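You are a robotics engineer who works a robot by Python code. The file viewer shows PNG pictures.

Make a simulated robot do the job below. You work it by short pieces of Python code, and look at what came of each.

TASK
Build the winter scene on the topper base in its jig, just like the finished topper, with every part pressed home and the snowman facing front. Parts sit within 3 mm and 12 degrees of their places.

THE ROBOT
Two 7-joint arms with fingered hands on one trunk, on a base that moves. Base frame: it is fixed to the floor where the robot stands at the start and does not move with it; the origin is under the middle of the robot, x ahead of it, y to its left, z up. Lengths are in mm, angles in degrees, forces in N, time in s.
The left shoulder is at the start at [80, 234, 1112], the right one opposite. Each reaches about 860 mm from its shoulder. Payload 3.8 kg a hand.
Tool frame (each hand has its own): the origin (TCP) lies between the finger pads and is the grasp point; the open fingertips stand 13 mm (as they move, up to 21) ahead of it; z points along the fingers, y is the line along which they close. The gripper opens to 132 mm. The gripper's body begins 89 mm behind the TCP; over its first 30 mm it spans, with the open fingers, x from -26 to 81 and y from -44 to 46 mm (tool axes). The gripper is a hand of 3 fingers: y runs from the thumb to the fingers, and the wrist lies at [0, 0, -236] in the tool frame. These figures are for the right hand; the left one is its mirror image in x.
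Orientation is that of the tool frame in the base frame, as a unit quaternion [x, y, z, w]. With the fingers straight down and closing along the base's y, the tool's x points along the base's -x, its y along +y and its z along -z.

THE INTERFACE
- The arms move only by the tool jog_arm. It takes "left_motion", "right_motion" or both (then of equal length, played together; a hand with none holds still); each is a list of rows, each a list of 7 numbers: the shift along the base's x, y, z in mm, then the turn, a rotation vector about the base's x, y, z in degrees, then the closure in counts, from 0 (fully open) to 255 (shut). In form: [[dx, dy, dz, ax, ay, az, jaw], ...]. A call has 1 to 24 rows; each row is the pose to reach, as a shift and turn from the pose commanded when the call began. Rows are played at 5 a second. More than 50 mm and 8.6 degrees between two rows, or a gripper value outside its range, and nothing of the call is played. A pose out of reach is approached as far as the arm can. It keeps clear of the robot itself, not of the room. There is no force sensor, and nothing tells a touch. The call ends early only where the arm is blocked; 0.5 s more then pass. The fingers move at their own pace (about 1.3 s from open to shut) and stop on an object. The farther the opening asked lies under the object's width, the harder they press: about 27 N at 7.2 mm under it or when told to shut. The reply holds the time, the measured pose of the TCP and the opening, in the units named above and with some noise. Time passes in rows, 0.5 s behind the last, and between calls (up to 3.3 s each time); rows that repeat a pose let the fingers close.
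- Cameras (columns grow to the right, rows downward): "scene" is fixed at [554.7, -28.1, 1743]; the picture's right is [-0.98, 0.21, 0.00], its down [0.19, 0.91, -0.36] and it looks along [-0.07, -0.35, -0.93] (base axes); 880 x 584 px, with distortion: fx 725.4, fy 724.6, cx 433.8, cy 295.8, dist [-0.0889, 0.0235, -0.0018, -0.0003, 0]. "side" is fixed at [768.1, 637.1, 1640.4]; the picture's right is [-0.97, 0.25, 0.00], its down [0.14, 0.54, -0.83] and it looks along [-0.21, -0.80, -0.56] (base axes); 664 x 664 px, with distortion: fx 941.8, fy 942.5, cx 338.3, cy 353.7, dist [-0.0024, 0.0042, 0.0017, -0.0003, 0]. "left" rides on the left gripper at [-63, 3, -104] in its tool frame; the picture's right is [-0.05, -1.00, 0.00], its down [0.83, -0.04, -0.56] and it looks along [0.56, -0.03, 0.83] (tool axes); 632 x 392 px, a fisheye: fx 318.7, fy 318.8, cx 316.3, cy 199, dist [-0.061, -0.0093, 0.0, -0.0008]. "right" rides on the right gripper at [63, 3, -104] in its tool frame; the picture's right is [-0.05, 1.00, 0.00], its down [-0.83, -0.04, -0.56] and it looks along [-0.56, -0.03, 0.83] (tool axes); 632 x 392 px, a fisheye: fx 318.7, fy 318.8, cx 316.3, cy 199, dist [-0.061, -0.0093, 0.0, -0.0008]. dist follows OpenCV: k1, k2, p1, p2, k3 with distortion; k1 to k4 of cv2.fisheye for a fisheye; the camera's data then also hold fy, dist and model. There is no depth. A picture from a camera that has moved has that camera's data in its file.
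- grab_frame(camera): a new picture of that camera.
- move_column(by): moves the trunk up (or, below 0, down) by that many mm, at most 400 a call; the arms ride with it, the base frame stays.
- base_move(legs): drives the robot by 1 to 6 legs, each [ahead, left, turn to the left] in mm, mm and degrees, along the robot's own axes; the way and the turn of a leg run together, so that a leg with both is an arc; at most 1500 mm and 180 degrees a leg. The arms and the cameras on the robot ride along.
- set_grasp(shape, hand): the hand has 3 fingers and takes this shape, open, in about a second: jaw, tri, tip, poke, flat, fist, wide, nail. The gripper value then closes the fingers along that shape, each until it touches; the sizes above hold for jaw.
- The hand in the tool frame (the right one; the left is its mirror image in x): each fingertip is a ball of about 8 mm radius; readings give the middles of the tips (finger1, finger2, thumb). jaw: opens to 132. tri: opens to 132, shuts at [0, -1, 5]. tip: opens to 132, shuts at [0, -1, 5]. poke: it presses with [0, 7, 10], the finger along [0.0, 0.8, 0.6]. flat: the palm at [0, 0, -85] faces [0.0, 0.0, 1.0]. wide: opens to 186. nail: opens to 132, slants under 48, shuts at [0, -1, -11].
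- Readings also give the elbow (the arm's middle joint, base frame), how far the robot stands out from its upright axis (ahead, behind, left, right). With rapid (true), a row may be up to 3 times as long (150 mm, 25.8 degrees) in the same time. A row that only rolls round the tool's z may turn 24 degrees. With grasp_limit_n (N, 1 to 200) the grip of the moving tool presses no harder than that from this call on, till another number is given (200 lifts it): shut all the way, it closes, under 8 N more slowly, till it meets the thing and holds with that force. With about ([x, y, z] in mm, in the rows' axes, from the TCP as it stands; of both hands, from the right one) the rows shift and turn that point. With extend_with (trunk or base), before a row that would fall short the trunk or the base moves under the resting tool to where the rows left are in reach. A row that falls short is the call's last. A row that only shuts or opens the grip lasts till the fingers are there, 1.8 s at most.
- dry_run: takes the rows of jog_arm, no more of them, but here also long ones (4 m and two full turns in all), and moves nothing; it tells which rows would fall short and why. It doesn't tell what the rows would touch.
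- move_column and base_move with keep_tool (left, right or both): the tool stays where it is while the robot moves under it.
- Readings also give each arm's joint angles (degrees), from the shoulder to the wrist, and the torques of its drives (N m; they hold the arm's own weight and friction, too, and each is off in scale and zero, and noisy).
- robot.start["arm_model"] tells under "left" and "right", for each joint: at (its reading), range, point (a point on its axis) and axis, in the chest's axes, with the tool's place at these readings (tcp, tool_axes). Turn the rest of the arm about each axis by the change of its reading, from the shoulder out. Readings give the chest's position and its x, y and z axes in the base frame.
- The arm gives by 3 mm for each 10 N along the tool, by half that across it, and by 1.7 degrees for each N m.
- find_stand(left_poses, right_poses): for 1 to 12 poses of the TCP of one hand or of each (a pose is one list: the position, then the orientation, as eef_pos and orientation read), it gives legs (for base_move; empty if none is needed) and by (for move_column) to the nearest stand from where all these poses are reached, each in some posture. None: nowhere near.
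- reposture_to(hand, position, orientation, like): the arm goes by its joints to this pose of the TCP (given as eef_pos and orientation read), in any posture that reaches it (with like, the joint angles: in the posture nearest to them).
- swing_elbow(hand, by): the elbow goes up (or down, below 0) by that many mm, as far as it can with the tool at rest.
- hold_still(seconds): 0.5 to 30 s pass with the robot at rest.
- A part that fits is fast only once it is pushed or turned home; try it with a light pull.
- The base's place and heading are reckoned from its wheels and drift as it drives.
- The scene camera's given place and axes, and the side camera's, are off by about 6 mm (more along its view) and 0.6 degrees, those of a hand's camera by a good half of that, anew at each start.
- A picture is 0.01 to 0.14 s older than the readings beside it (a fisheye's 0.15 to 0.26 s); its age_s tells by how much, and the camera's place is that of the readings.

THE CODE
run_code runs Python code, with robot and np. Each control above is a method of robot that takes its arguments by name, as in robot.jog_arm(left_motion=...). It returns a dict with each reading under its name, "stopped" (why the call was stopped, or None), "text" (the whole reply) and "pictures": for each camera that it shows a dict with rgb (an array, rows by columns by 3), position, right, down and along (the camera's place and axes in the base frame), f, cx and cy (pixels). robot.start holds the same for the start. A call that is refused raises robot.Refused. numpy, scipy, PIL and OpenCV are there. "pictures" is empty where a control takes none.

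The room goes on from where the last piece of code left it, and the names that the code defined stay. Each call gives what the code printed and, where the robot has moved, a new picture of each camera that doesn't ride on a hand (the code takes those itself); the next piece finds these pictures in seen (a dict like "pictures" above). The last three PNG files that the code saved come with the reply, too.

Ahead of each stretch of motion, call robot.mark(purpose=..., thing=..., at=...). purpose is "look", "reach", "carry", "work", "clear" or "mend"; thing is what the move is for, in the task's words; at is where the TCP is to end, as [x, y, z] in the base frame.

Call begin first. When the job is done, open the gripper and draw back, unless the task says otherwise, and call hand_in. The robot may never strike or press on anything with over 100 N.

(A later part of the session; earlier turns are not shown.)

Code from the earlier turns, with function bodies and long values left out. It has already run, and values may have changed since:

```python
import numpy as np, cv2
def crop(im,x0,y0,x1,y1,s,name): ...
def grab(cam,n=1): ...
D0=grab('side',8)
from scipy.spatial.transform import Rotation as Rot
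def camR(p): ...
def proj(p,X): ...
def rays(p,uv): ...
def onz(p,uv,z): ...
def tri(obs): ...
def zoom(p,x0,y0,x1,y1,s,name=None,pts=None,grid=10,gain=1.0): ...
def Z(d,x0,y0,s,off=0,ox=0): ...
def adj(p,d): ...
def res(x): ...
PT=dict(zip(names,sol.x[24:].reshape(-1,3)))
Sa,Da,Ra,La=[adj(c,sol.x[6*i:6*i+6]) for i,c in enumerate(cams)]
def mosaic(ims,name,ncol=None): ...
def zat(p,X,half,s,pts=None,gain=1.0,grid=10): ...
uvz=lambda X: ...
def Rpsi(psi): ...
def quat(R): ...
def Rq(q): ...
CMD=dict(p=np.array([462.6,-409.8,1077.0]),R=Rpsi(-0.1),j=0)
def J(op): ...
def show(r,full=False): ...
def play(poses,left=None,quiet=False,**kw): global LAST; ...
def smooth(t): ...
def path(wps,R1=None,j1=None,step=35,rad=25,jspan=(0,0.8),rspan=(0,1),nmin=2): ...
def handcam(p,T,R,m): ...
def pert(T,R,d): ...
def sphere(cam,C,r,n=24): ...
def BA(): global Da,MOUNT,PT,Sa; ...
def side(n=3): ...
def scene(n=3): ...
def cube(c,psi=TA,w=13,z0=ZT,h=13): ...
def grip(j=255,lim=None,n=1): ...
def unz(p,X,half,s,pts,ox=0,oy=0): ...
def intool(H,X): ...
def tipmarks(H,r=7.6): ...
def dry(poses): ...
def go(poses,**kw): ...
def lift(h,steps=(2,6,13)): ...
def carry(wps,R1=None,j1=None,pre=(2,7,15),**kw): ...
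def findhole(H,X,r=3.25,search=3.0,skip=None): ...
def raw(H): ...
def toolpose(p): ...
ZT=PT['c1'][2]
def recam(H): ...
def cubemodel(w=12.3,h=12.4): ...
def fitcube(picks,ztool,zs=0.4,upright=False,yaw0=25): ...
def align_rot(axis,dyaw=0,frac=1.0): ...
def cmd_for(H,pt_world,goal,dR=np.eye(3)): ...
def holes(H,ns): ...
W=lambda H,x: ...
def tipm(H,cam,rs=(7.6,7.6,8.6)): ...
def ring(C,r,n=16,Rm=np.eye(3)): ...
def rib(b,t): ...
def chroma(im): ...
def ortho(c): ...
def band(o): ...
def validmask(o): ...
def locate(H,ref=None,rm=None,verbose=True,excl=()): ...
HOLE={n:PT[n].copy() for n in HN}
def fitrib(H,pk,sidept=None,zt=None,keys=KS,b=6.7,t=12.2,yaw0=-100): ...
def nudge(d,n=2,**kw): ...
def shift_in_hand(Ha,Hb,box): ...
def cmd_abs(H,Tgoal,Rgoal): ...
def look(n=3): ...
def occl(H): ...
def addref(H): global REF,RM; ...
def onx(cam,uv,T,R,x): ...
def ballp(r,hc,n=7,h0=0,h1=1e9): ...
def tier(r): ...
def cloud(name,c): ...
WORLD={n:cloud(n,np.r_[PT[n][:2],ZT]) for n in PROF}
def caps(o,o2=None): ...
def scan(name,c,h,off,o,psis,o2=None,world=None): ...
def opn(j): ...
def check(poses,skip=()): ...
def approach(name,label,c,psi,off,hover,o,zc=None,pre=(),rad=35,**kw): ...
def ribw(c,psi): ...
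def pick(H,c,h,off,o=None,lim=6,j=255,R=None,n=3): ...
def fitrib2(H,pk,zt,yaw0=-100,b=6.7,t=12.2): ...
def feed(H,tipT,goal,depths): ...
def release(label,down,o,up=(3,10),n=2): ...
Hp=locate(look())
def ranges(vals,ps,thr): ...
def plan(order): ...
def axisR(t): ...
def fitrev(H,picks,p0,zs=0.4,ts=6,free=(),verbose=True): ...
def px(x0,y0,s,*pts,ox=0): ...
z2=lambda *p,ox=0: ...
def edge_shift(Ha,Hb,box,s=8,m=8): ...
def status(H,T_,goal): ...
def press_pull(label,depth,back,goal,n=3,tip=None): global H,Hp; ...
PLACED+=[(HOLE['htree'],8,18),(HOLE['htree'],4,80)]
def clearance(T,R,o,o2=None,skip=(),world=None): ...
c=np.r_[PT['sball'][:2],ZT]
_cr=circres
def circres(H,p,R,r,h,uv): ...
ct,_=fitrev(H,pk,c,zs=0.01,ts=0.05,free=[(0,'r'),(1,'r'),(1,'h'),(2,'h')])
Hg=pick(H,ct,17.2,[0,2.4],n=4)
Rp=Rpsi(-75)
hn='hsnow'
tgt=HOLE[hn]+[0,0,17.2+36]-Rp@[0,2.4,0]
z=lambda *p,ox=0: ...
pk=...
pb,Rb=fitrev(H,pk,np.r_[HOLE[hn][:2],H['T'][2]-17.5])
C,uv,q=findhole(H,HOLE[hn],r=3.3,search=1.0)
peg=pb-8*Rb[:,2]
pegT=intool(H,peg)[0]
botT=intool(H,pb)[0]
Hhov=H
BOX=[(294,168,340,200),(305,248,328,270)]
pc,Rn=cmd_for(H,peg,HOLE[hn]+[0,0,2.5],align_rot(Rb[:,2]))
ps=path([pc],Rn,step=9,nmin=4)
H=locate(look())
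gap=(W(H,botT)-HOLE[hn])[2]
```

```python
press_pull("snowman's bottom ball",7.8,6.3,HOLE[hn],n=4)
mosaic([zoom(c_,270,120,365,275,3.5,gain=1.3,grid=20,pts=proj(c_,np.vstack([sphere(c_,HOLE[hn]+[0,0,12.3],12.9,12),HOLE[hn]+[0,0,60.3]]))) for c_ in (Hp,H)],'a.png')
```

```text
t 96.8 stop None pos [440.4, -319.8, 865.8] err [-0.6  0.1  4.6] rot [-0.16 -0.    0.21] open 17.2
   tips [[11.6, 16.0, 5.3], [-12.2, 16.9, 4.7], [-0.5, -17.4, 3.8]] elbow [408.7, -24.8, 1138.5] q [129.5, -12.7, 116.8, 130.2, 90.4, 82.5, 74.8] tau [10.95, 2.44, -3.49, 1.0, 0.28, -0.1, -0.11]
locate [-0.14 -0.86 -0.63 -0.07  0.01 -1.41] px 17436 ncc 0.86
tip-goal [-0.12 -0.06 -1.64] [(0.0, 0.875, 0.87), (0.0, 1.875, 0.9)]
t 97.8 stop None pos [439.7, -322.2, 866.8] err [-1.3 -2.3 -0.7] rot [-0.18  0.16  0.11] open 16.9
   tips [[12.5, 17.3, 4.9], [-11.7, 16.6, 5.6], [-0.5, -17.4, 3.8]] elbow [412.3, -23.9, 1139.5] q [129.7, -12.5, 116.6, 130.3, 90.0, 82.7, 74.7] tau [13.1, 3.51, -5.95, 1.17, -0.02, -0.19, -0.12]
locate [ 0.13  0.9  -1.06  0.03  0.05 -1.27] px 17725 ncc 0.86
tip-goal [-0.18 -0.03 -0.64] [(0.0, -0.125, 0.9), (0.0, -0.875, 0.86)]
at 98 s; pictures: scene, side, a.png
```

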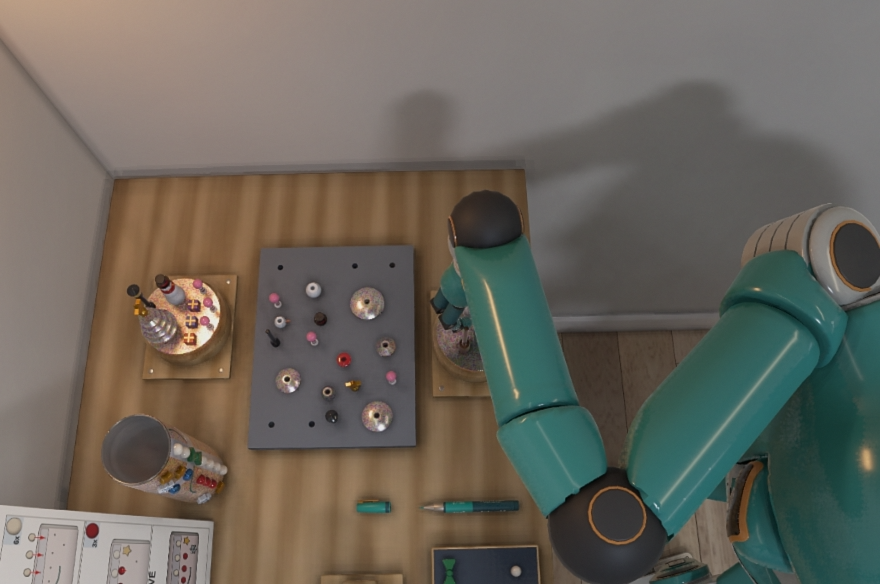

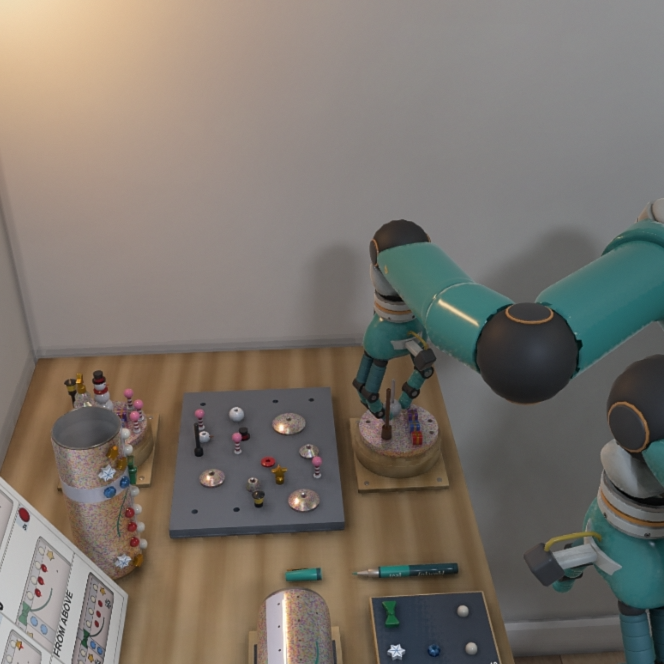

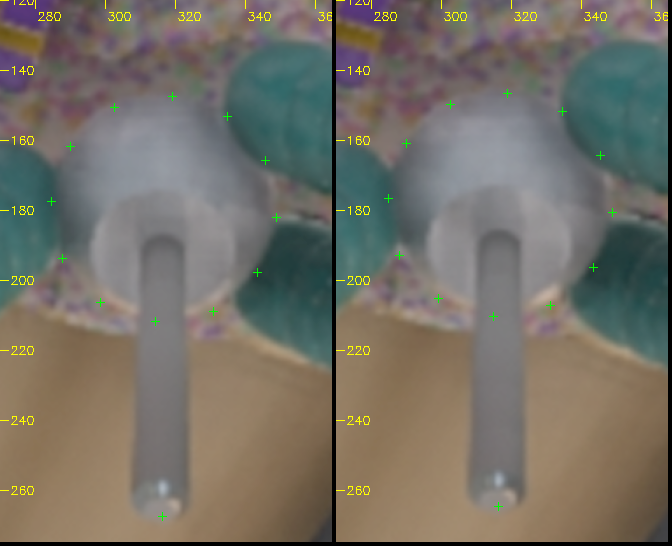

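```python
WORLD['sball']=cloud('sball',HOLE['hsnow']);PLACED+=[(HOLE['hsnow'],14,24),(HOLE['hsnow'],3.5,61)]
release("snowman's bottom ball",2.4,33,up=(4,14))
R=Rpsi(33);T=np.r_[PT['post'][:2],ZT+30]-R@[5.6,.8,0]
ps=carry([CMD['p']+[2,-10,28],CMD['p']+[25,-50,42],np.r_[T[:2],915],T],R,J(22),pre=(),rad=25,rspan=(0.2,0.8),jspan=(0.3,0.7));print(check(ps),len(ps))
assert check(ps)[0]>2
robot.mark(purpose="reach",thing="lamp post",at=(T-[0,0,15]).round(1).tolist())
go(ps);H=look()
c=np.r_[PT['post'][:2],ZT]
mosaic([zoom(H,280,110,350,230,6,gain=1.8,pts=proj(H,np.vstack([ring(c,5.8,8),c+[0,0,52]])),grid=20),zat(Da|{'rgb':D0['rgb']},c+[0,0,25],22,14,gain=1.8,pts=[c+[0,0,h] for h in(0,5,10,15)])],'a.png')
```

```text
(7.8, 'sball') 24
Traceback (most recent call last):
  File "code70", line 8, in <module>
    go(ps);H=look()
    ~~^^^^
  File "code21", line 9, in go
    return play(poses,**kw)
  File "code11", line 19, in play
    r=robot.jog_arm(right_motion=rows,**kw)
Refused: row 10 steps farther than a row can; nothing moved
at 100 s; pictures: scene, side
```

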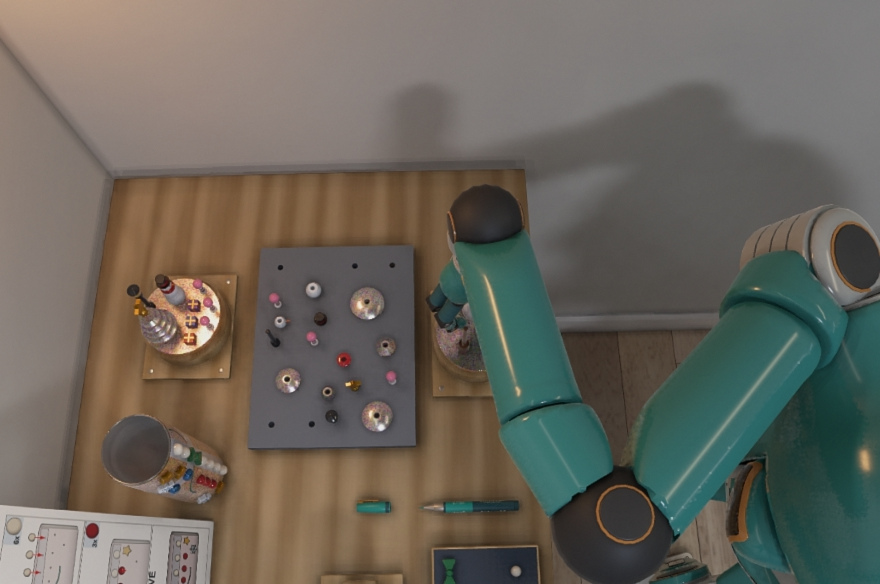

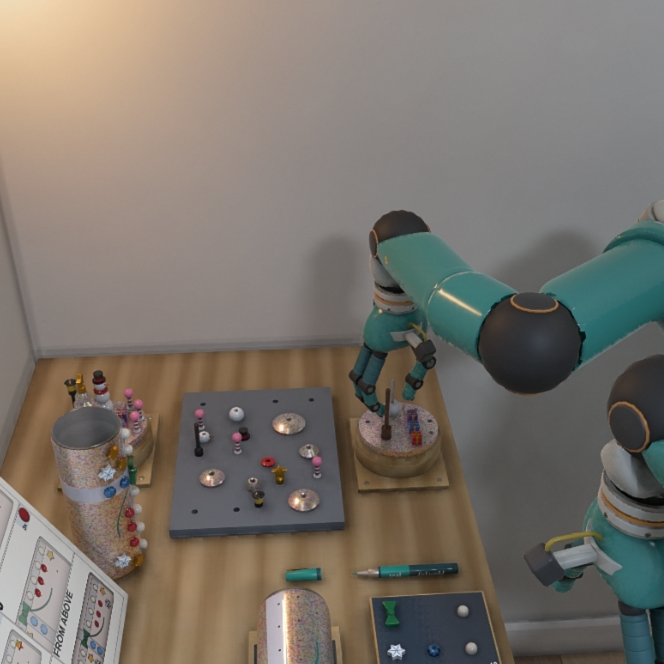

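```python
def route(wps,R1=None,j1=None,rot=(0,None),jaw=(0,None),step=42,rad=25,v0=3.0,v1=3.0):
    """rounded path; rot=(a,b): turn from a mm after the start until b mm before the end"""
    P=[CMD['p']]+[np.array(w,float) for w in wps];pts=[P[0]]
    for i in range(1,len(P)-1):
        a,b,c=P[i-1],P[i],P[i+1];la=np.linalg.norm(b-a);lc=np.linalg.norm(c-b)
        s=b+(a-b)/max(la,1e-9)*min(rad,la/2);e=b+(c-b)/max(lc,1e-9)*min(rad,lc/2)
        for t in np.linspace(0,1,12): pts.append((1-t)**2*s+2*t*(1-t)*b+t*t*e)
    pts=np.array(pts+[P[-1]]);L=np.r_[0,np.cumsum(np.linalg.norm(np.diff(pts,axis=0),axis=1)+1e-9)]
    s=np.linspace(0,L[-1],2000);R0=CMD['R'];R1=R0 if R1 is None else R1;rv=Rot.from_matrix(R1@R0.T).as_rotvec();A=np.degrees(np.linalg.norm(rv))
    fr=lambda ab:np.clip((s-ab[0])/(L[-1]-(ab[1] or 0)-ab[0]),0,1)
    f=fr(rot);f=0.75*f+0.25*smooth(f);fj=fr(jaw)
    v=np.minimum(step,np.minimum(np.sqrt(v0**2+2*7*s),np.sqrt(v1**2+2*7*(L[-1]-s))))
    dt=np.maximum(np.diff(s)/((v[1:]+v[:-1])/2),np.diff(f)*A/8.2);t=np.r_[0,np.cumsum(dt)];n=int(np.ceil(t[-1]));tt=np.arange(1,n+1)/n*t[-1]
    j0=CMD['j'];j1=j0 if j1 is None else j1;out=[]
    for x in tt:
        sx=np.interp(x,t,s)
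        out.append((np.array([np.interp(sx,L,pts[:,k]) for k in range(3)]),Rot.from_rotvec(rv*np.interp(x,t,f)).as_matrix()@R0,j0+(j1-j0)*np.interp(x,t,fj)))
    return out
def run(ps,skip=(),minc=2,**kw):
    cl=check(ps,skip);print('clear',cl,'rows',len(ps))
    if cl[0]<minc: raise RuntimeError('too close')
    for i in range(0,len(ps),24): r=go(ps[i:i+24],**kw)
    return r
robot.mark(purpose="reach",thing="lamp post",at=(T-[0,0,15]).round(1).tolist())
run(route([CMD['p']+[2,-10,28],CMD['p']+[25,-50,42],np.r_[T[:2],905],T],R,J(22),rot=(55,40),jaw=(80,80)))
H=look()
c=np.r_[PT['post'][:2],ZT]
mosaic([zoom(H,280,110,350,230,6,gain=1.8,pts=proj(H,np.vstack([ring(c,5.8,8),c+[0,0,52]])),grid=20),zat(Da|{'rgb':D0['rgb']},c+[0,0,25],22,14,gain=1.8,pts=[c+[0,0,h] for h in(0,5,10,15)])],'a.png')
```

```text
clear (8.3, 'post') rows 20
t 104.3 stop None pos [709.1, -340.7, 845.2] err [-0.6  0.9  0.6] rot [-0.11 -0.03 -0.01] open 22.0
   tips [[12.1, 18.9, 6.1], [-12.3, 19.0, 4.5], [0.0, -19.6, 4.4]] elbow [467.2, -169.3, 1119.4] q [118.1, 12.8, 117.8, 54.3, 81.2, 81.6, 16.0] tau [19.57, 3.76, -4.47, 0.67, 0.17, -0.14, -0.11]
at 104 s; pictures: scene, side, a.png
```

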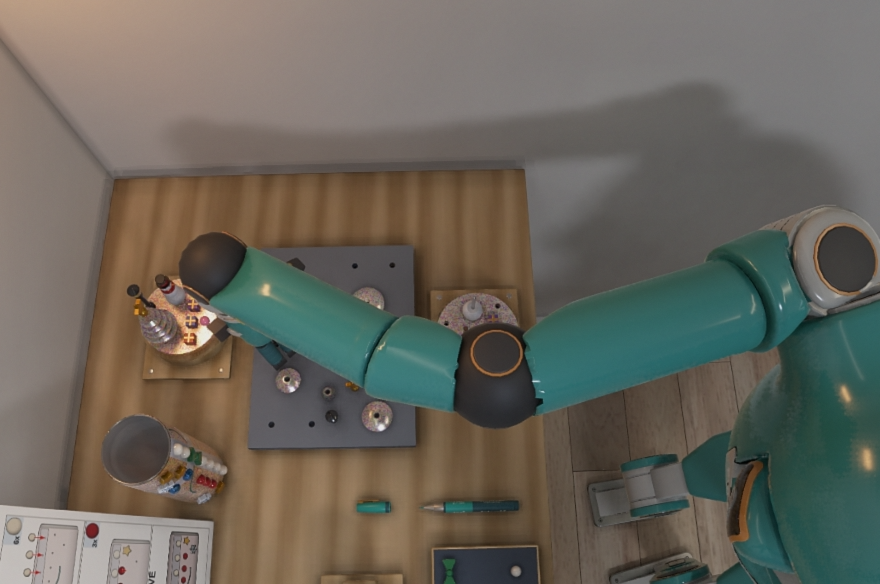

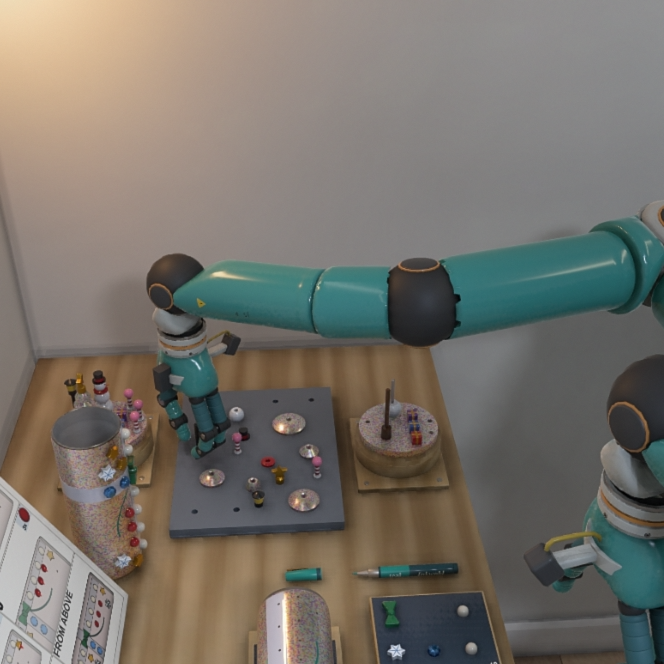

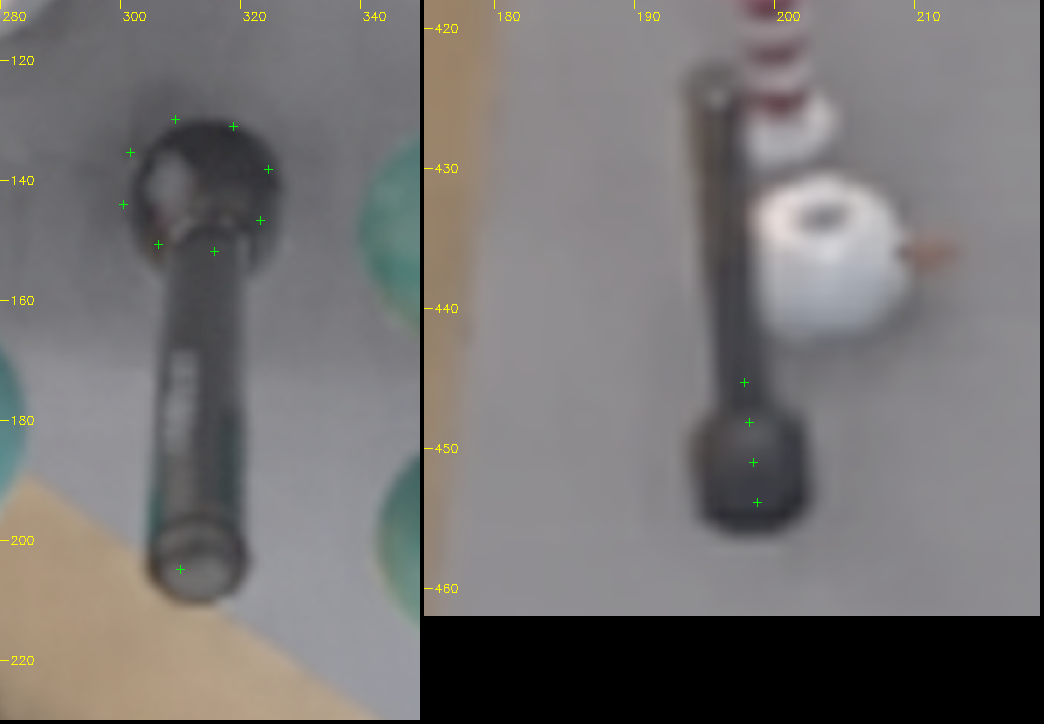

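```python
z=lambda *p:px(280,110,6,*p)
pk=[[5.8,0,z((208,119),(155,143),(262,143))],[5.8,6,z((132,205),(282,200))],[0,52,z((197,570))]]
ct,_=fitrev(H,pk,c,zs=0.01,ts=0.05,free=[(0,'r'),(1,'r'),(2,'h')])
Hg=pick(H,ct,13.8,[5.8,1.2]);Hh=look()
WORLD.pop('post')
robot.mark(purpose="carry",thing="lamp post",at=(HOLE['hlamp']+[0,0,14]).round(1).tolist())
play([(CMD['p']+[0,0,s],CMD['R'],255) for s in(2,6,12,18)])
H=look()
mosaic([zoom(c_,285,125,350,260,5.5,gain=1.8) for c_ in (Hg,Hh,H)],'a.png',3)
```

```text
base [ 703.83 -343.31  814.6 ] axis [ 0. -0.  1.] res 0.5 [(np.float64(5.29), 0), (np.float64(5.65), 6), (0, np.float64(52.55))]
t 106.1 stop None pos [710.3, -341.4, 831.0] err [0.3 0.5 2.6] rot [-0.15 -0.28 -0.23] open 9.4
   tips [[12.1, 13.7, 4.9], [-12.5, 13.8, 5.3], [0.4, -13.1, 4.1]] elbow [466.7, -174.1, 1109.7] q [116.6, 12.9, 118.2, 53.3, 81.9, 80.4, 16.4] tau [17.32, 2.84, -3.6, 0.81, 0.13, -0.01, -0.08]
t 107.3 stop None pos [709.2, -342.4, 846.2] err [-0.8 -0.5 -0.2] rot [-0.11 -0.03 -0.12] open 4.6
   tips [[11.3, 12.1, 5.0], [-12.3, 3.3, 2.8], [0.7, -8.9, 3.4]] elbow [469.1, -168.4, 1118.5] q [118.1, 12.9, 117.6, 54.2, 81.3, 81.8, 16.0] tau [19.68, 3.92, -4.79, 0.52, 0.02, 0.0, -0.12]
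at 107 s; pictures: scene, side, a.png
```

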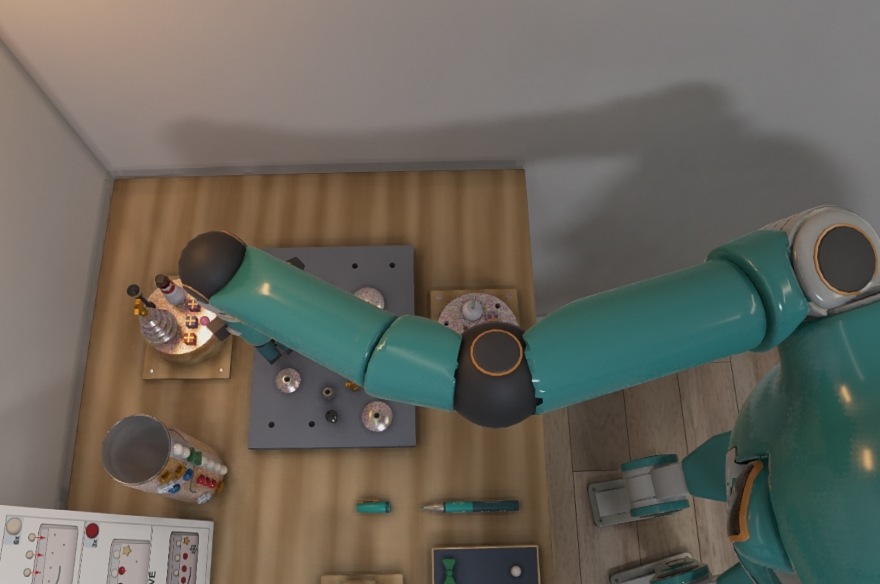

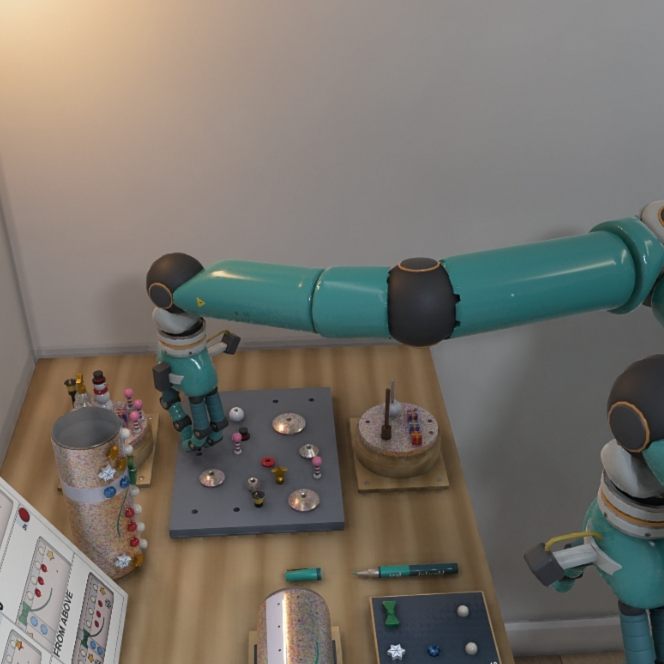

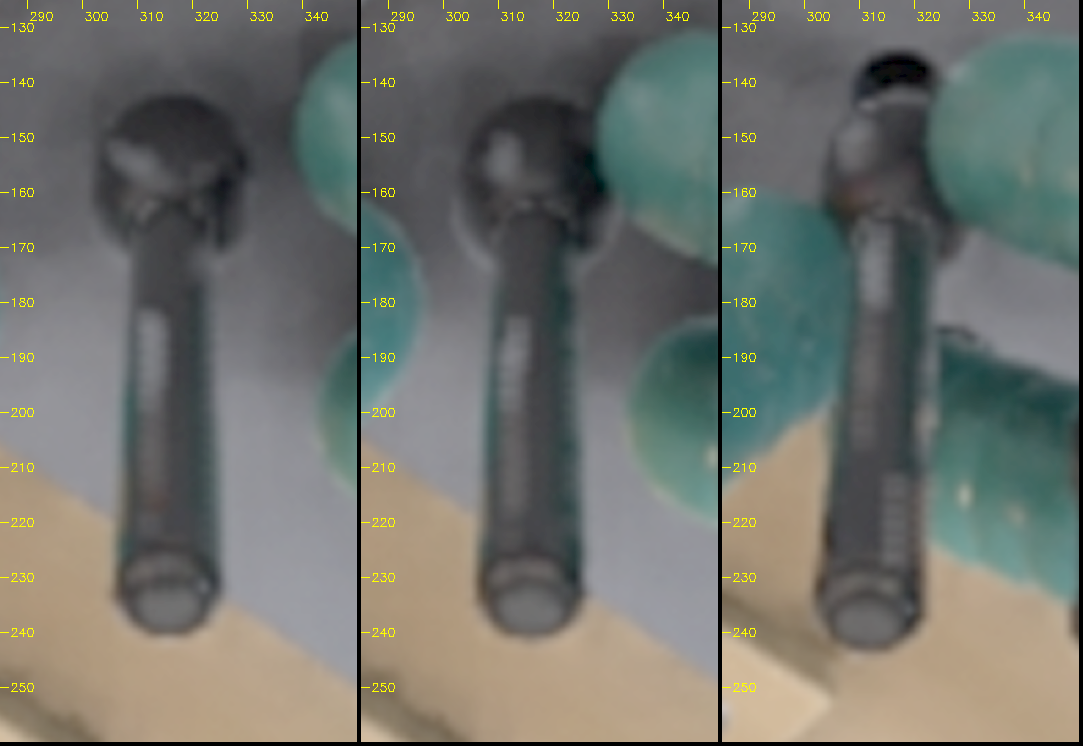

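```python
Hl=H
Rp=Rpsi(-30);hn='hlamp';tgt=HOLE[hn]+[0,0,15.5+22]-Rp@[5.8,0.8,0]
run(route([np.r_[CMD['p'][:2],892],np.r_[tgt[:2]+[40,-15],900],tgt+[0,0,10],tgt],Rp,rot=(30,50),v0=6))
H=locate(look())
mosaic([zoom(Hg,290,130,340,250,7,gain=1.8),zoom(H,290,120,340,250,7,gain=1.6,pts=proj(H,ring(HOLE[hn],3.2,8)))],'a.png')
```

```text
clear (12.6, 'trunk') rows 14
t 110.6 stop None pos [480.4, -318.5, 885.1] err [-1.7 -0.6 -0.5] rot [-0.22  0.06  0.2 ] open 3.5
   tips [[11.3, 12.1, 5.0], [-12.3, 3.3, 2.8], [0.7, -8.5, 4.4]] elbow [409.7, -31.1, 1166.8] q [134.1, -10.0, 118.2, 121.8, 84.7, 80.7, 37.8] tau [14.1, 3.64, -6.37, 0.56, 0.01, 0.0, -0.05]
locate [ 0.64  0.05 -1.42 -0.09 -0.   -0.56] px 17149 ncc 0.88
at 111 s; pictures: scene, side, a.png
```

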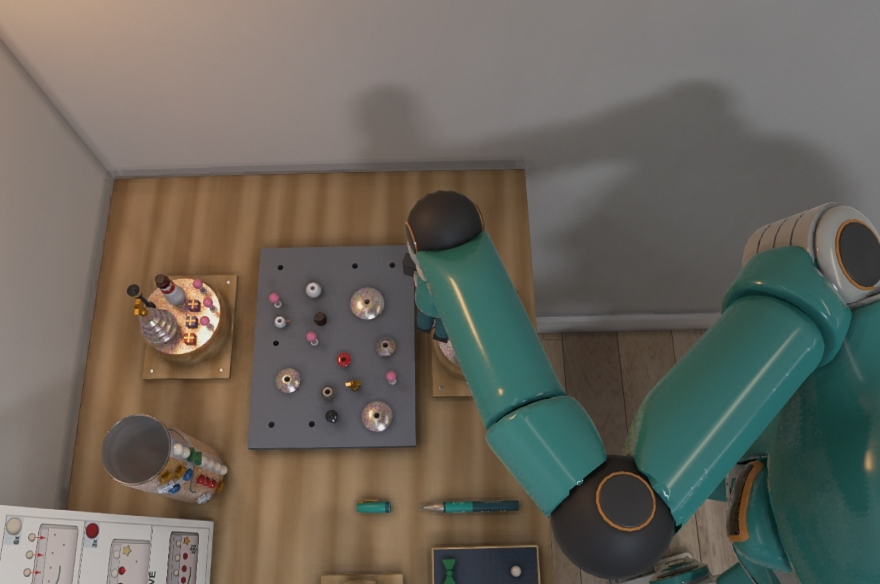

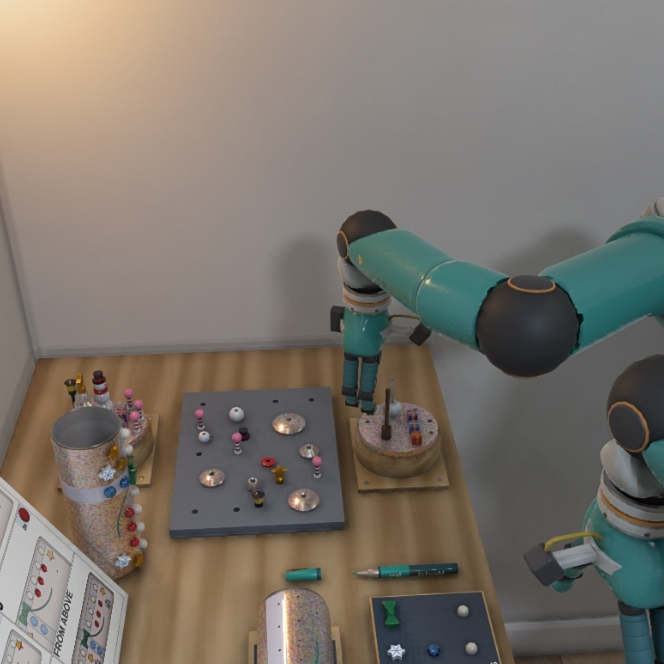

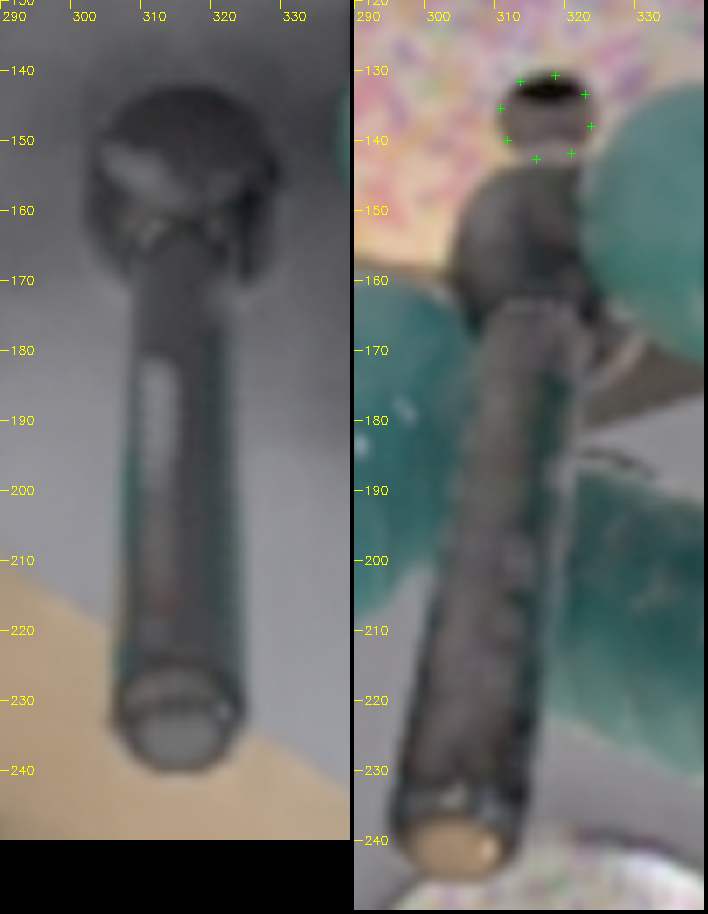

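```python
z=lambda *p:px(290,130,7,*p)
pk=[[5.3,0,z((184,86),(120,112),(248,112))],[5.65,6,z((84,215),(277,195))],[2.75,11,z((135,268),(232,268),(183,220))],[0,52.5,z((180,735))]]
Hg['T'][2]=ZT+15.0;Hg=recam(Hg)
fitrev(Hg,pk,ct,zs=0.01,ts=0.05,free=[(0,'r'),(1,'r'),(2,'h'),(3,'h')])
z=lambda *p:px(290,120,7,*p,ox=354)
pk=[[5.3,0,z((560,166),(505,175),(470,205),(455,245))],[2.75,11,z((487,345),(585,345),(538,299))],[0,52.3,z((457,849))]]
pb,Rb=fitrev(H,pk,np.r_[HOLE[hn][:2],H['T'][2]-15.0])
print(pb-8*Rb[:,2]-HOLE[hn])
```

```text
base [ 704.9  -343.55  814.6 ] axis [-0.  0.  1.] res 1.1 [(np.float64(5.67), 0), (np.float64(5.67), 6), (2.75, np.float64(11.49)), (0, np.float64(51.89))]
base [ 477.32 -313.97  869.36] axis [-0.004 -0.075  0.997] res 1.9 
[-0.15372553  0.94968623 13.31577469]
at 111 s; pictures: none, as the robot has not moved
```

```python
pk[0][0]=5.6;pk[1][1]=11.5;pk[2][1]=51.9
pb,Rb=fitrev(H,pk,np.r_[HOLE[hn][:2],H['T'][2]-15.0])
peg=pb-8*Rb[:,2];pegT=intool(H,peg)[0];botT=intool(H,pb)[0];Hhov=H
BOX=[(302,146,322,166),(294,228,316,248)]
pc,Rn=cmd_for(H,peg,HOLE[hn]+[0,0,2.5],align_rot(Rb[:,2]))
ps=path([pc],Rn,step=6,nmin=4);print(check(ps));go(ps)
H=locate(look());status(H,pegT,HOLE[hn])
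zoom(H,290,125,340,255,7,'a.png',gain=1.6,pts=proj(H,np.vstack([ring(HOLE[hn],3.2,8),ring(W(H,botT),5.6,12)])));
```

```text
base [ 477.52 -313.84  869.35] axis [-0.003 -0.082  0.997] res 1.6 
(12.1, 'trunk')
t 111.8 stop None pos [481.3, -318.1, 874.5] err [-0.9 -0.9 -0.6] rot [-0.12  0.04  0.17] open 3.5
   tips [[11.3, 12.1, 5.0], [-12.3, 3.3, 2.8], [0.7, -8.5, 4.4]] elbow [402.7, -11.6, 1149.6] q [132.6, -14.3, 118.3, 122.8, 86.5, 77.3, 40.2] tau [14.92, 3.42, -6.02, 1.12, 0.04, -0.12, -0.06]
locate [ 0.97  0.15 -0.84 -0.03 -0.05 -0.6 ] px 16716 ncc 0.89
tip-goal [ 1.26 -0.52  2.7 ] [(0.0, 0.0, 0.75), (-0.5, 0.125, 0.69)]
at 112 s; pictures: scene, side, a.png
```

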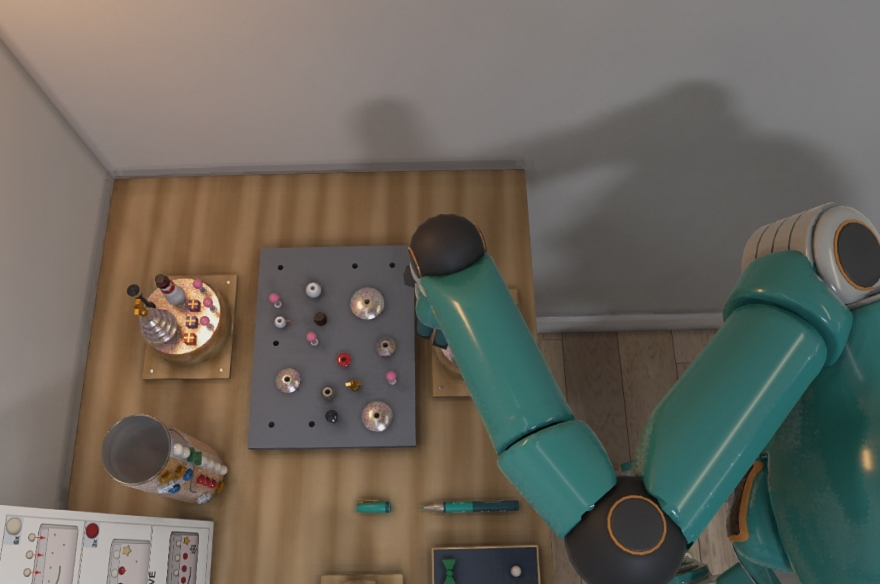

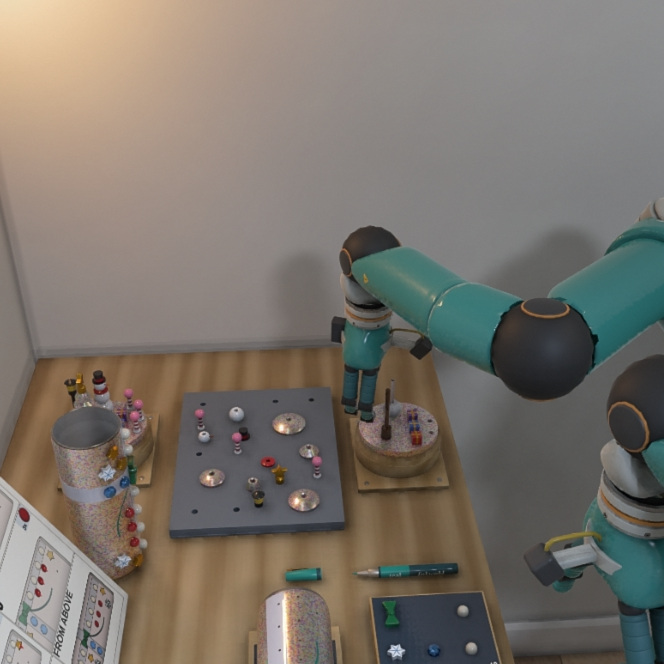

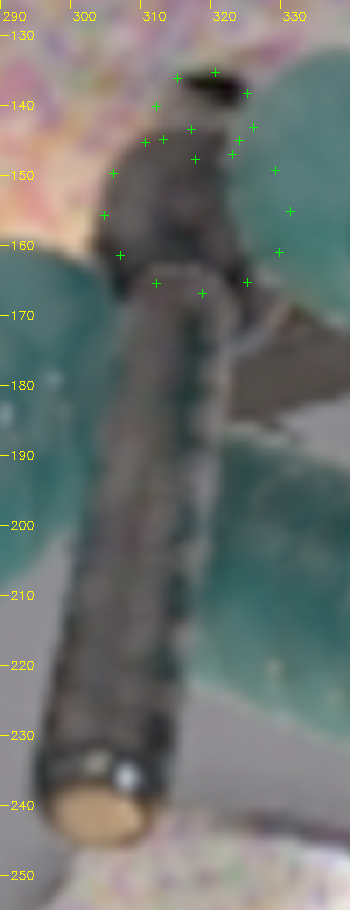

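```python
def seat(label,goal,L=8,first=(0,1.5,3.5),over=3.7,back=6.3,maxslip=1.2):
    global H
    g=(W(H,pegT)-goal)[2]
    feed(H,pegT,goal,tuple(first)+(g+3.5,))
    H=locate(look());status(H,pegT,goal)
    gap=(W(H,botT)-goal)[2];sl=max(abs(v) for v in edge_shift(Hhov,H,BOX[0])[:2]);print('gap',gap,'slip',sl)
    if gap<L-2.3 and sl<maxslip:
        press_pull(label,gap+over,back,goal,n=4);return True
    return False
ok=seat('lamp post',HOLE[hn])
mosaic([zoom(c_,285,125,345,255,4.5,gain=1.6,grid=20,pts=proj(c_,np.vstack([ring(HOLE[hn],5.6,12),HOLE[hn]+[0,0,51.9]]))) for c_ in ((Hp,H) if ok else (H,))],'a.png')
```

```text
t 112.9 stop None pos [480.6, -317.3, 868.3] err [-0.3 -0.7 -0.6] rot [-0.01  0.01  0.17] open 3.0
   tips [[11.3, 12.1, 5.0], [-12.3, 3.3, 2.8], [-0.6, -9.7, 3.9]] elbow [399.6, -13.8, 1145.6] q [132.1, -14.6, 118.7, 123.2, 87.5, 77.0, 39.8] tau [14.45, 2.81, -6.43, 1.03, -0.13, -0.05, -0.03]
locate [ 0.62 -0.37  0.82 -0.09  0.04 -0.55] px 16589 ncc 0.89
tip-goal [-0.37 -0.36 -2.5 ] [(-0.875, 1.0, 0.55), (-7.0, -3.875, 0.66)]
gap 5.496781610008611 slip 1.0
t 114.0 stop None pos [481.9, -315.5, 864.5] err [1.  1.1 4.8] rot [-0.15 -0.07  0.18] open 3.2
   tips [[11.3, 10.7, 5.2], [-12.3, 3.3, 2.8], [-0.6, -9.7, 3.9]] elbow [400.6, -12.6, 1143.7] q [131.5, -14.9, 119.1, 122.9, 88.3, 76.7, 40.0] tau [11.27, 3.3, -3.62, 0.85, -0.02, 0.0, -0.01]
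locate [-0.88 -1.13 -0.73 -0.09  0.04 -0.52] px 16256 ncc 0.89
tip-goal [0.45 0.61 0.13] [(-1.0, 0.0, 0.47), (-2.0, 0.5, 0.63)]
t 114.9 stop None pos [479.8, -316.3, 867.2] err [-1.1  0.3  1.2] rot [-0.    0.    0.06] open 2.7
   tips [[11.3, 10.7, 5.2], [-12.3, 3.3, 2.8], [0.2, -8.2, 4.2]] elbow [400.4, -12.2, 1144.2] q [131.8, -15.0, 118.7, 123.2, 87.8, 77.1, 40.0] tau [14.99, 2.85, -6.34, 1.12, 0.06, -0.1, 0.01]
locate [ 0.91 -1.19 -2.92 -0.08  0.15 -0.65] px 15974 ncc 0.88
tip-goal [0.33 0.34 0.92] [(-0.125, -0.25, 0.52), (-1.125, -2.375, 0.64)]
at 115 s; pictures: scene, side, a.png
```

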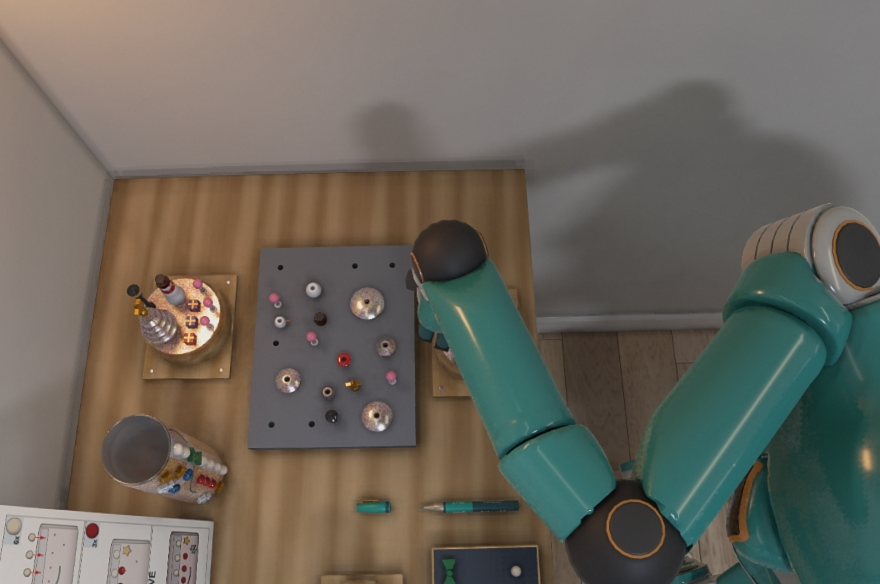

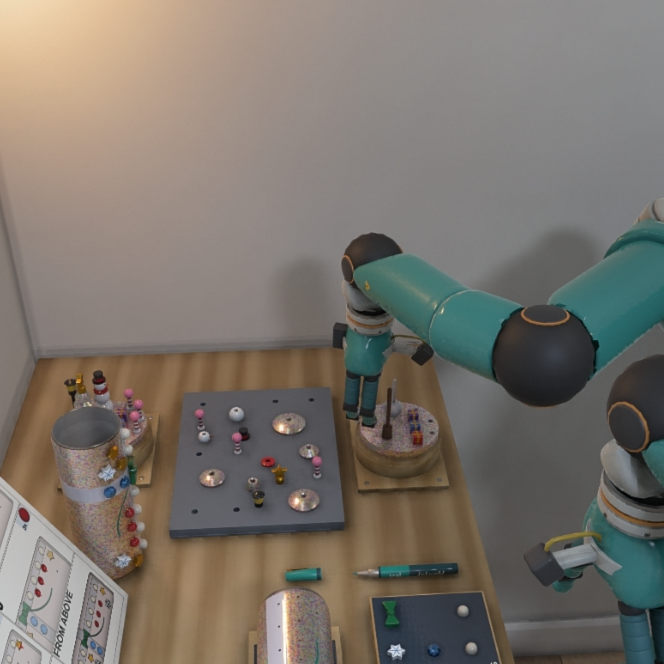

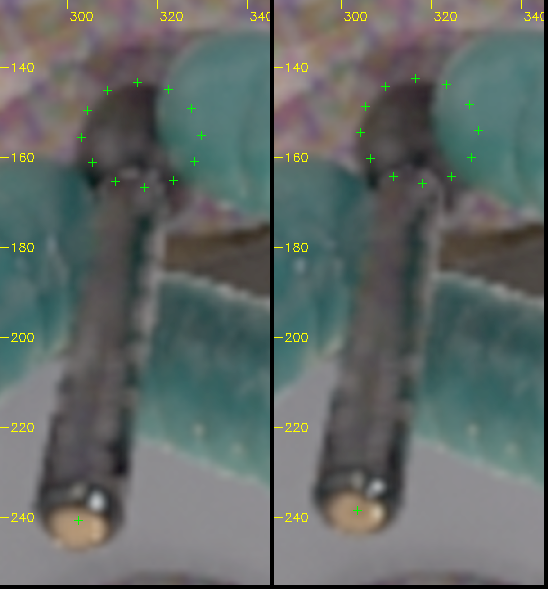

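```python
WORLD['post']=cloud('post',HOLE['hlamp']);PLACED+=[(HOLE['hlamp'],7,10),(HOLE['hlamp'],4,53)]
plan(['lB','lA','lC']);print();plan(['lA','lB','lC'])
```

```text
lB 
  pick -135:8 -120:9 -105:10 -90:13 -75:11 -60:8 -45:7 -30:7 -15:9 0:13 15:17 30:21 45:22 60:21 75:18 90:15 105:12 120:10 135:9 150:9 165:11 180:8 
  place -135:3 -120:3 -75:6 -60:6 -45:6 -30:6 -15:6 0:7 15:7 30:6 45:2 60:2 75:6 90:6 105:6 120:8 135:11 150:14 165:11 180:9
lA 
  pick -135:16 -120:19 -105:18 -90:17 -75:14 -60:12 -45:10 -30:9 -15:8 0:9 15:10 30:8 45:8 60:8 75:8 90:8 105:10 120:12 135:9 150:8 165:8 180:8 
  place -135:4 -120:2 135:5 150:3
lC 
  pick -135:15 -120:12 -105:10 -90:12 -75:9 -60:7 -45:7 -30:9 -15:13 0:14 15:15 30:16 45:14 60:11 75:10 90:12 105:16 120:17 135:17 150:18 165:20 180:21 
  place 15:3 30:6 45:6 60:5 90:3

lA 
  pick -135:16 -120:19 -105:18 -90:17 -75:14 -60:12 -45:10 -30:9 -15:8 0:9 15:10 30:8 45:8 60:8 75:8 90:8 105:10 120:12 135:9 150:8 165:8 180:8 
  place -135:5 -120:2 0:2 15:4 30:6 45:4 120:6 135:6 150:6 165:7 180:9
lB 
  pick -135:8 -120:9 -105:10 -90:13 -75:11 -60:8 -45:7 -30:7 -15:9 0:13 15:17 30:21 45:22 60:21 75:18 90:15 105:12 120:10 135:9 150:9 165:11 180:8 
  place -45:5 -30:3 45:2 60:2 75:6 90:6 105:6 120:8 135:8 150:4
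lC 
  pick -135:15 -120:12 -105:10 -90:12 -75:9 -60:7 -45:7 -30:9 -15:13 0:14 15:15 30:16 45:14 60:11 75:10 90:12 105:16 120:17 135:17 150:18 165:20 180:21 
  place 15:3 30:6 45:6 60:5 90:3
at 115 s; pictures: none, as the robot has not moved
```

```python
release("lamp post",2.0,20,up=(4,12))
def reach(name,label,psi,off,h,hover,o,wps,rot=(40,30),jaw=(60,40),skip=(),minc=2):
    R=Rpsi(psi);T=np.r_[PT[name][:2],ZT+h+hover]-R@np.r_[off,0]
    robot.mark(purpose="reach",thing=label,at=(T-[0,0,hover]).round(1).tolist())
    run(route([CMD['p']+w for w in wps]+[T+[0,0,22],T],R,J(o),rot=rot,jaw=jaw,v0=6),skip=skip,minc=minc);return look()
H=reach('lB','lollipop',30,[5.9,1.0],31.5,14,24,[[30,-18,18]])
c=np.r_[PT['lB'][:2],ZT]
zoom(H,280,100,350,190,7,'a.png',gain=1.2,pts=proj(H,np.vstack([ring(c+[0,0,1.5],5,8),sphere(H,c+[0,0,26.6],6.6,8)])));
```

```text
clear (5.9, 'post') rows 13
t 119.8 stop None pos [659.6, -332.9, 860.3] err [ 0.5 -0.8  0.2] rot [-0.06  0.22  0.13] open 24.7
   tips [[12.2, 19.9, 5.1], [-12.2, 17.8, 5.2], [-0.5, -20.8, 4.4]] elbow [457.5, -117.4, 1140.6] q [124.8, 5.3, 119.2, 74.9, 80.7, 80.5, 7.9] tau [18.44, 3.06, -5.96, 0.67, 0.16, -0.15, -0.13]
at 120 s; pictures: scene, side, a.png
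```

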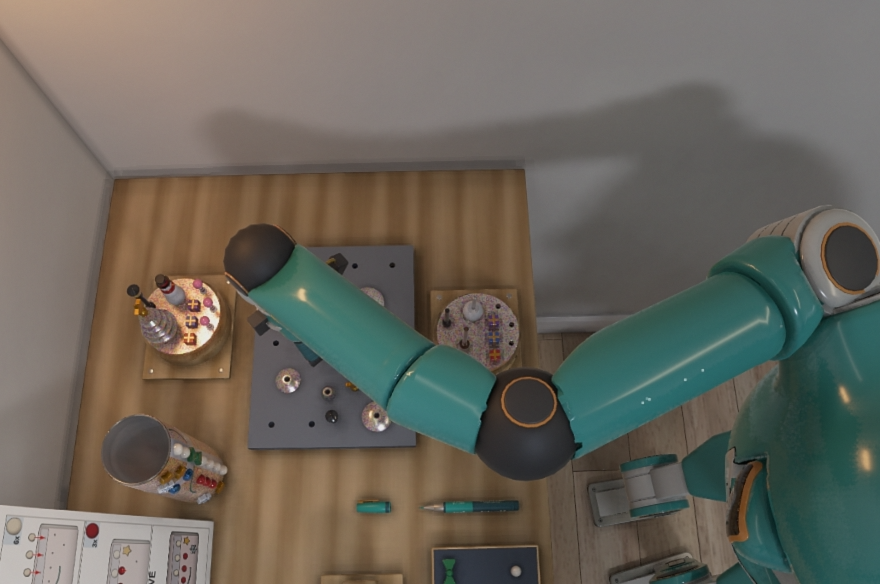

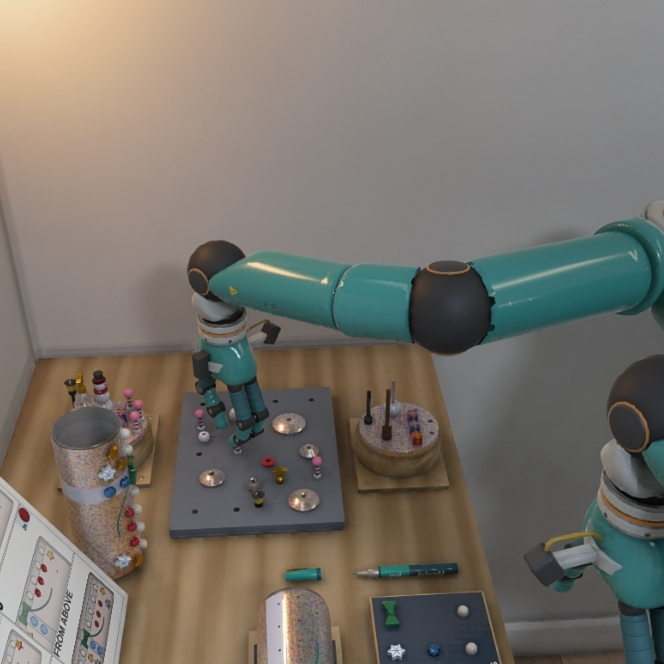

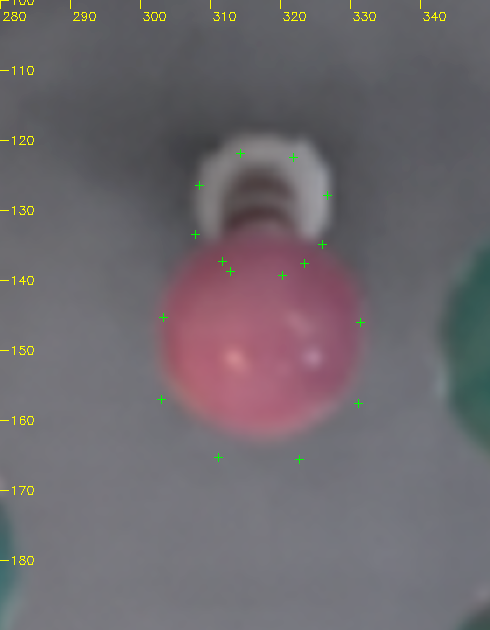

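```python
z=lambda *p:px(280,100,7,*p)
pk=[[5,0.7,z((194,205),(332,205),(263,135))],[-6.6,26.6,z((160,337),(365,337),(262,440),(190,410),(335,410))]]
ct,_=fitrev(H,pk,c,zs=0.01,ts=0.05,free=[(0,'r'),(1,'r'),(1,'h')])
def lolli(name,ct,hn,psi,via):
    global Hg,Hh,H
    Hg=pick(H,ct,31.3,[5.9,1.0]);Hh=look()
    WORLD.pop(name)
    Rp=Rpsi(psi);tgt=HOLE[hn]+[0,0,31.5+20]-Rp@[5.9,1.0,0]
    robot.mark(purpose="carry",thing="lollipop",at=(tgt-[0,0,20]).round(1).tolist())
    run(route([np.r_[CMD['p'][:2],900]]+via+[tgt+[0,0,18],tgt],Rp,rot=(25,50),v0=1.5))
    H=locate(look())
    mosaic([zoom(Hg,290,115,345,190,9,gain=1.3),zoom(H,290,105,345,190,9,gain=1.4,pts=proj(H,ring(HOLE[hn],3.2,8)))],'a.png')
hn='hl1'
lolli('lB',ct,hn,30,[[500,-385,922],[430,-375,922]])
```

```text
base [ 652.61 -334.49  814.6 ] axis [-0. -0.  1.] res 0.8 [(np.float64(4.99), 0.7), (np.float64(-6.35), np.float64(25.36))]
t 122.2 stop None pos [657.6, -331.0, 845.5] err [-0.7  0.2 -0.4] rot [-0.06  0.22  0.13] open 4.2
   tips [[12.3, 12.8, 5.8], [-12.3, 6.3, 4.9], [0.5, -11.8, 3.8]] elbow [453.8, -115.2, 1132.1] q [123.7, 4.7, 119.8, 75.2, 81.8, 79.3, 7.7] tau [18.31, 4.21, -5.85, 0.33, 0.01, -0.01, -0.07]
clear (10.4, 'sball') rows 14
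t 125.5 stop None pos [412.1, -317.4, 899.9] err [-0.4  2.8  0.3] rot [-0.06  0.22  0.13] open 3.1
   tips [[12.1, 12.3, 5.2], [-11.5, 2.5, 2.6], [0.1, -10.3, 3.4]] elbow [401.9, -25.1, 1195.5] q [139.5, -9.5, 120.2, 135.1, 82.6, 77.1, -33.3] tau [12.61, 3.3, -5.23, 0.53, 0.0, 0.0, -0.02]
locate [-0.27 -1.02 -0.65 -0.09  0.12 -0.61] px 5142 ncc 0.8
at 125 s; pictures: scene, side, a.png
```

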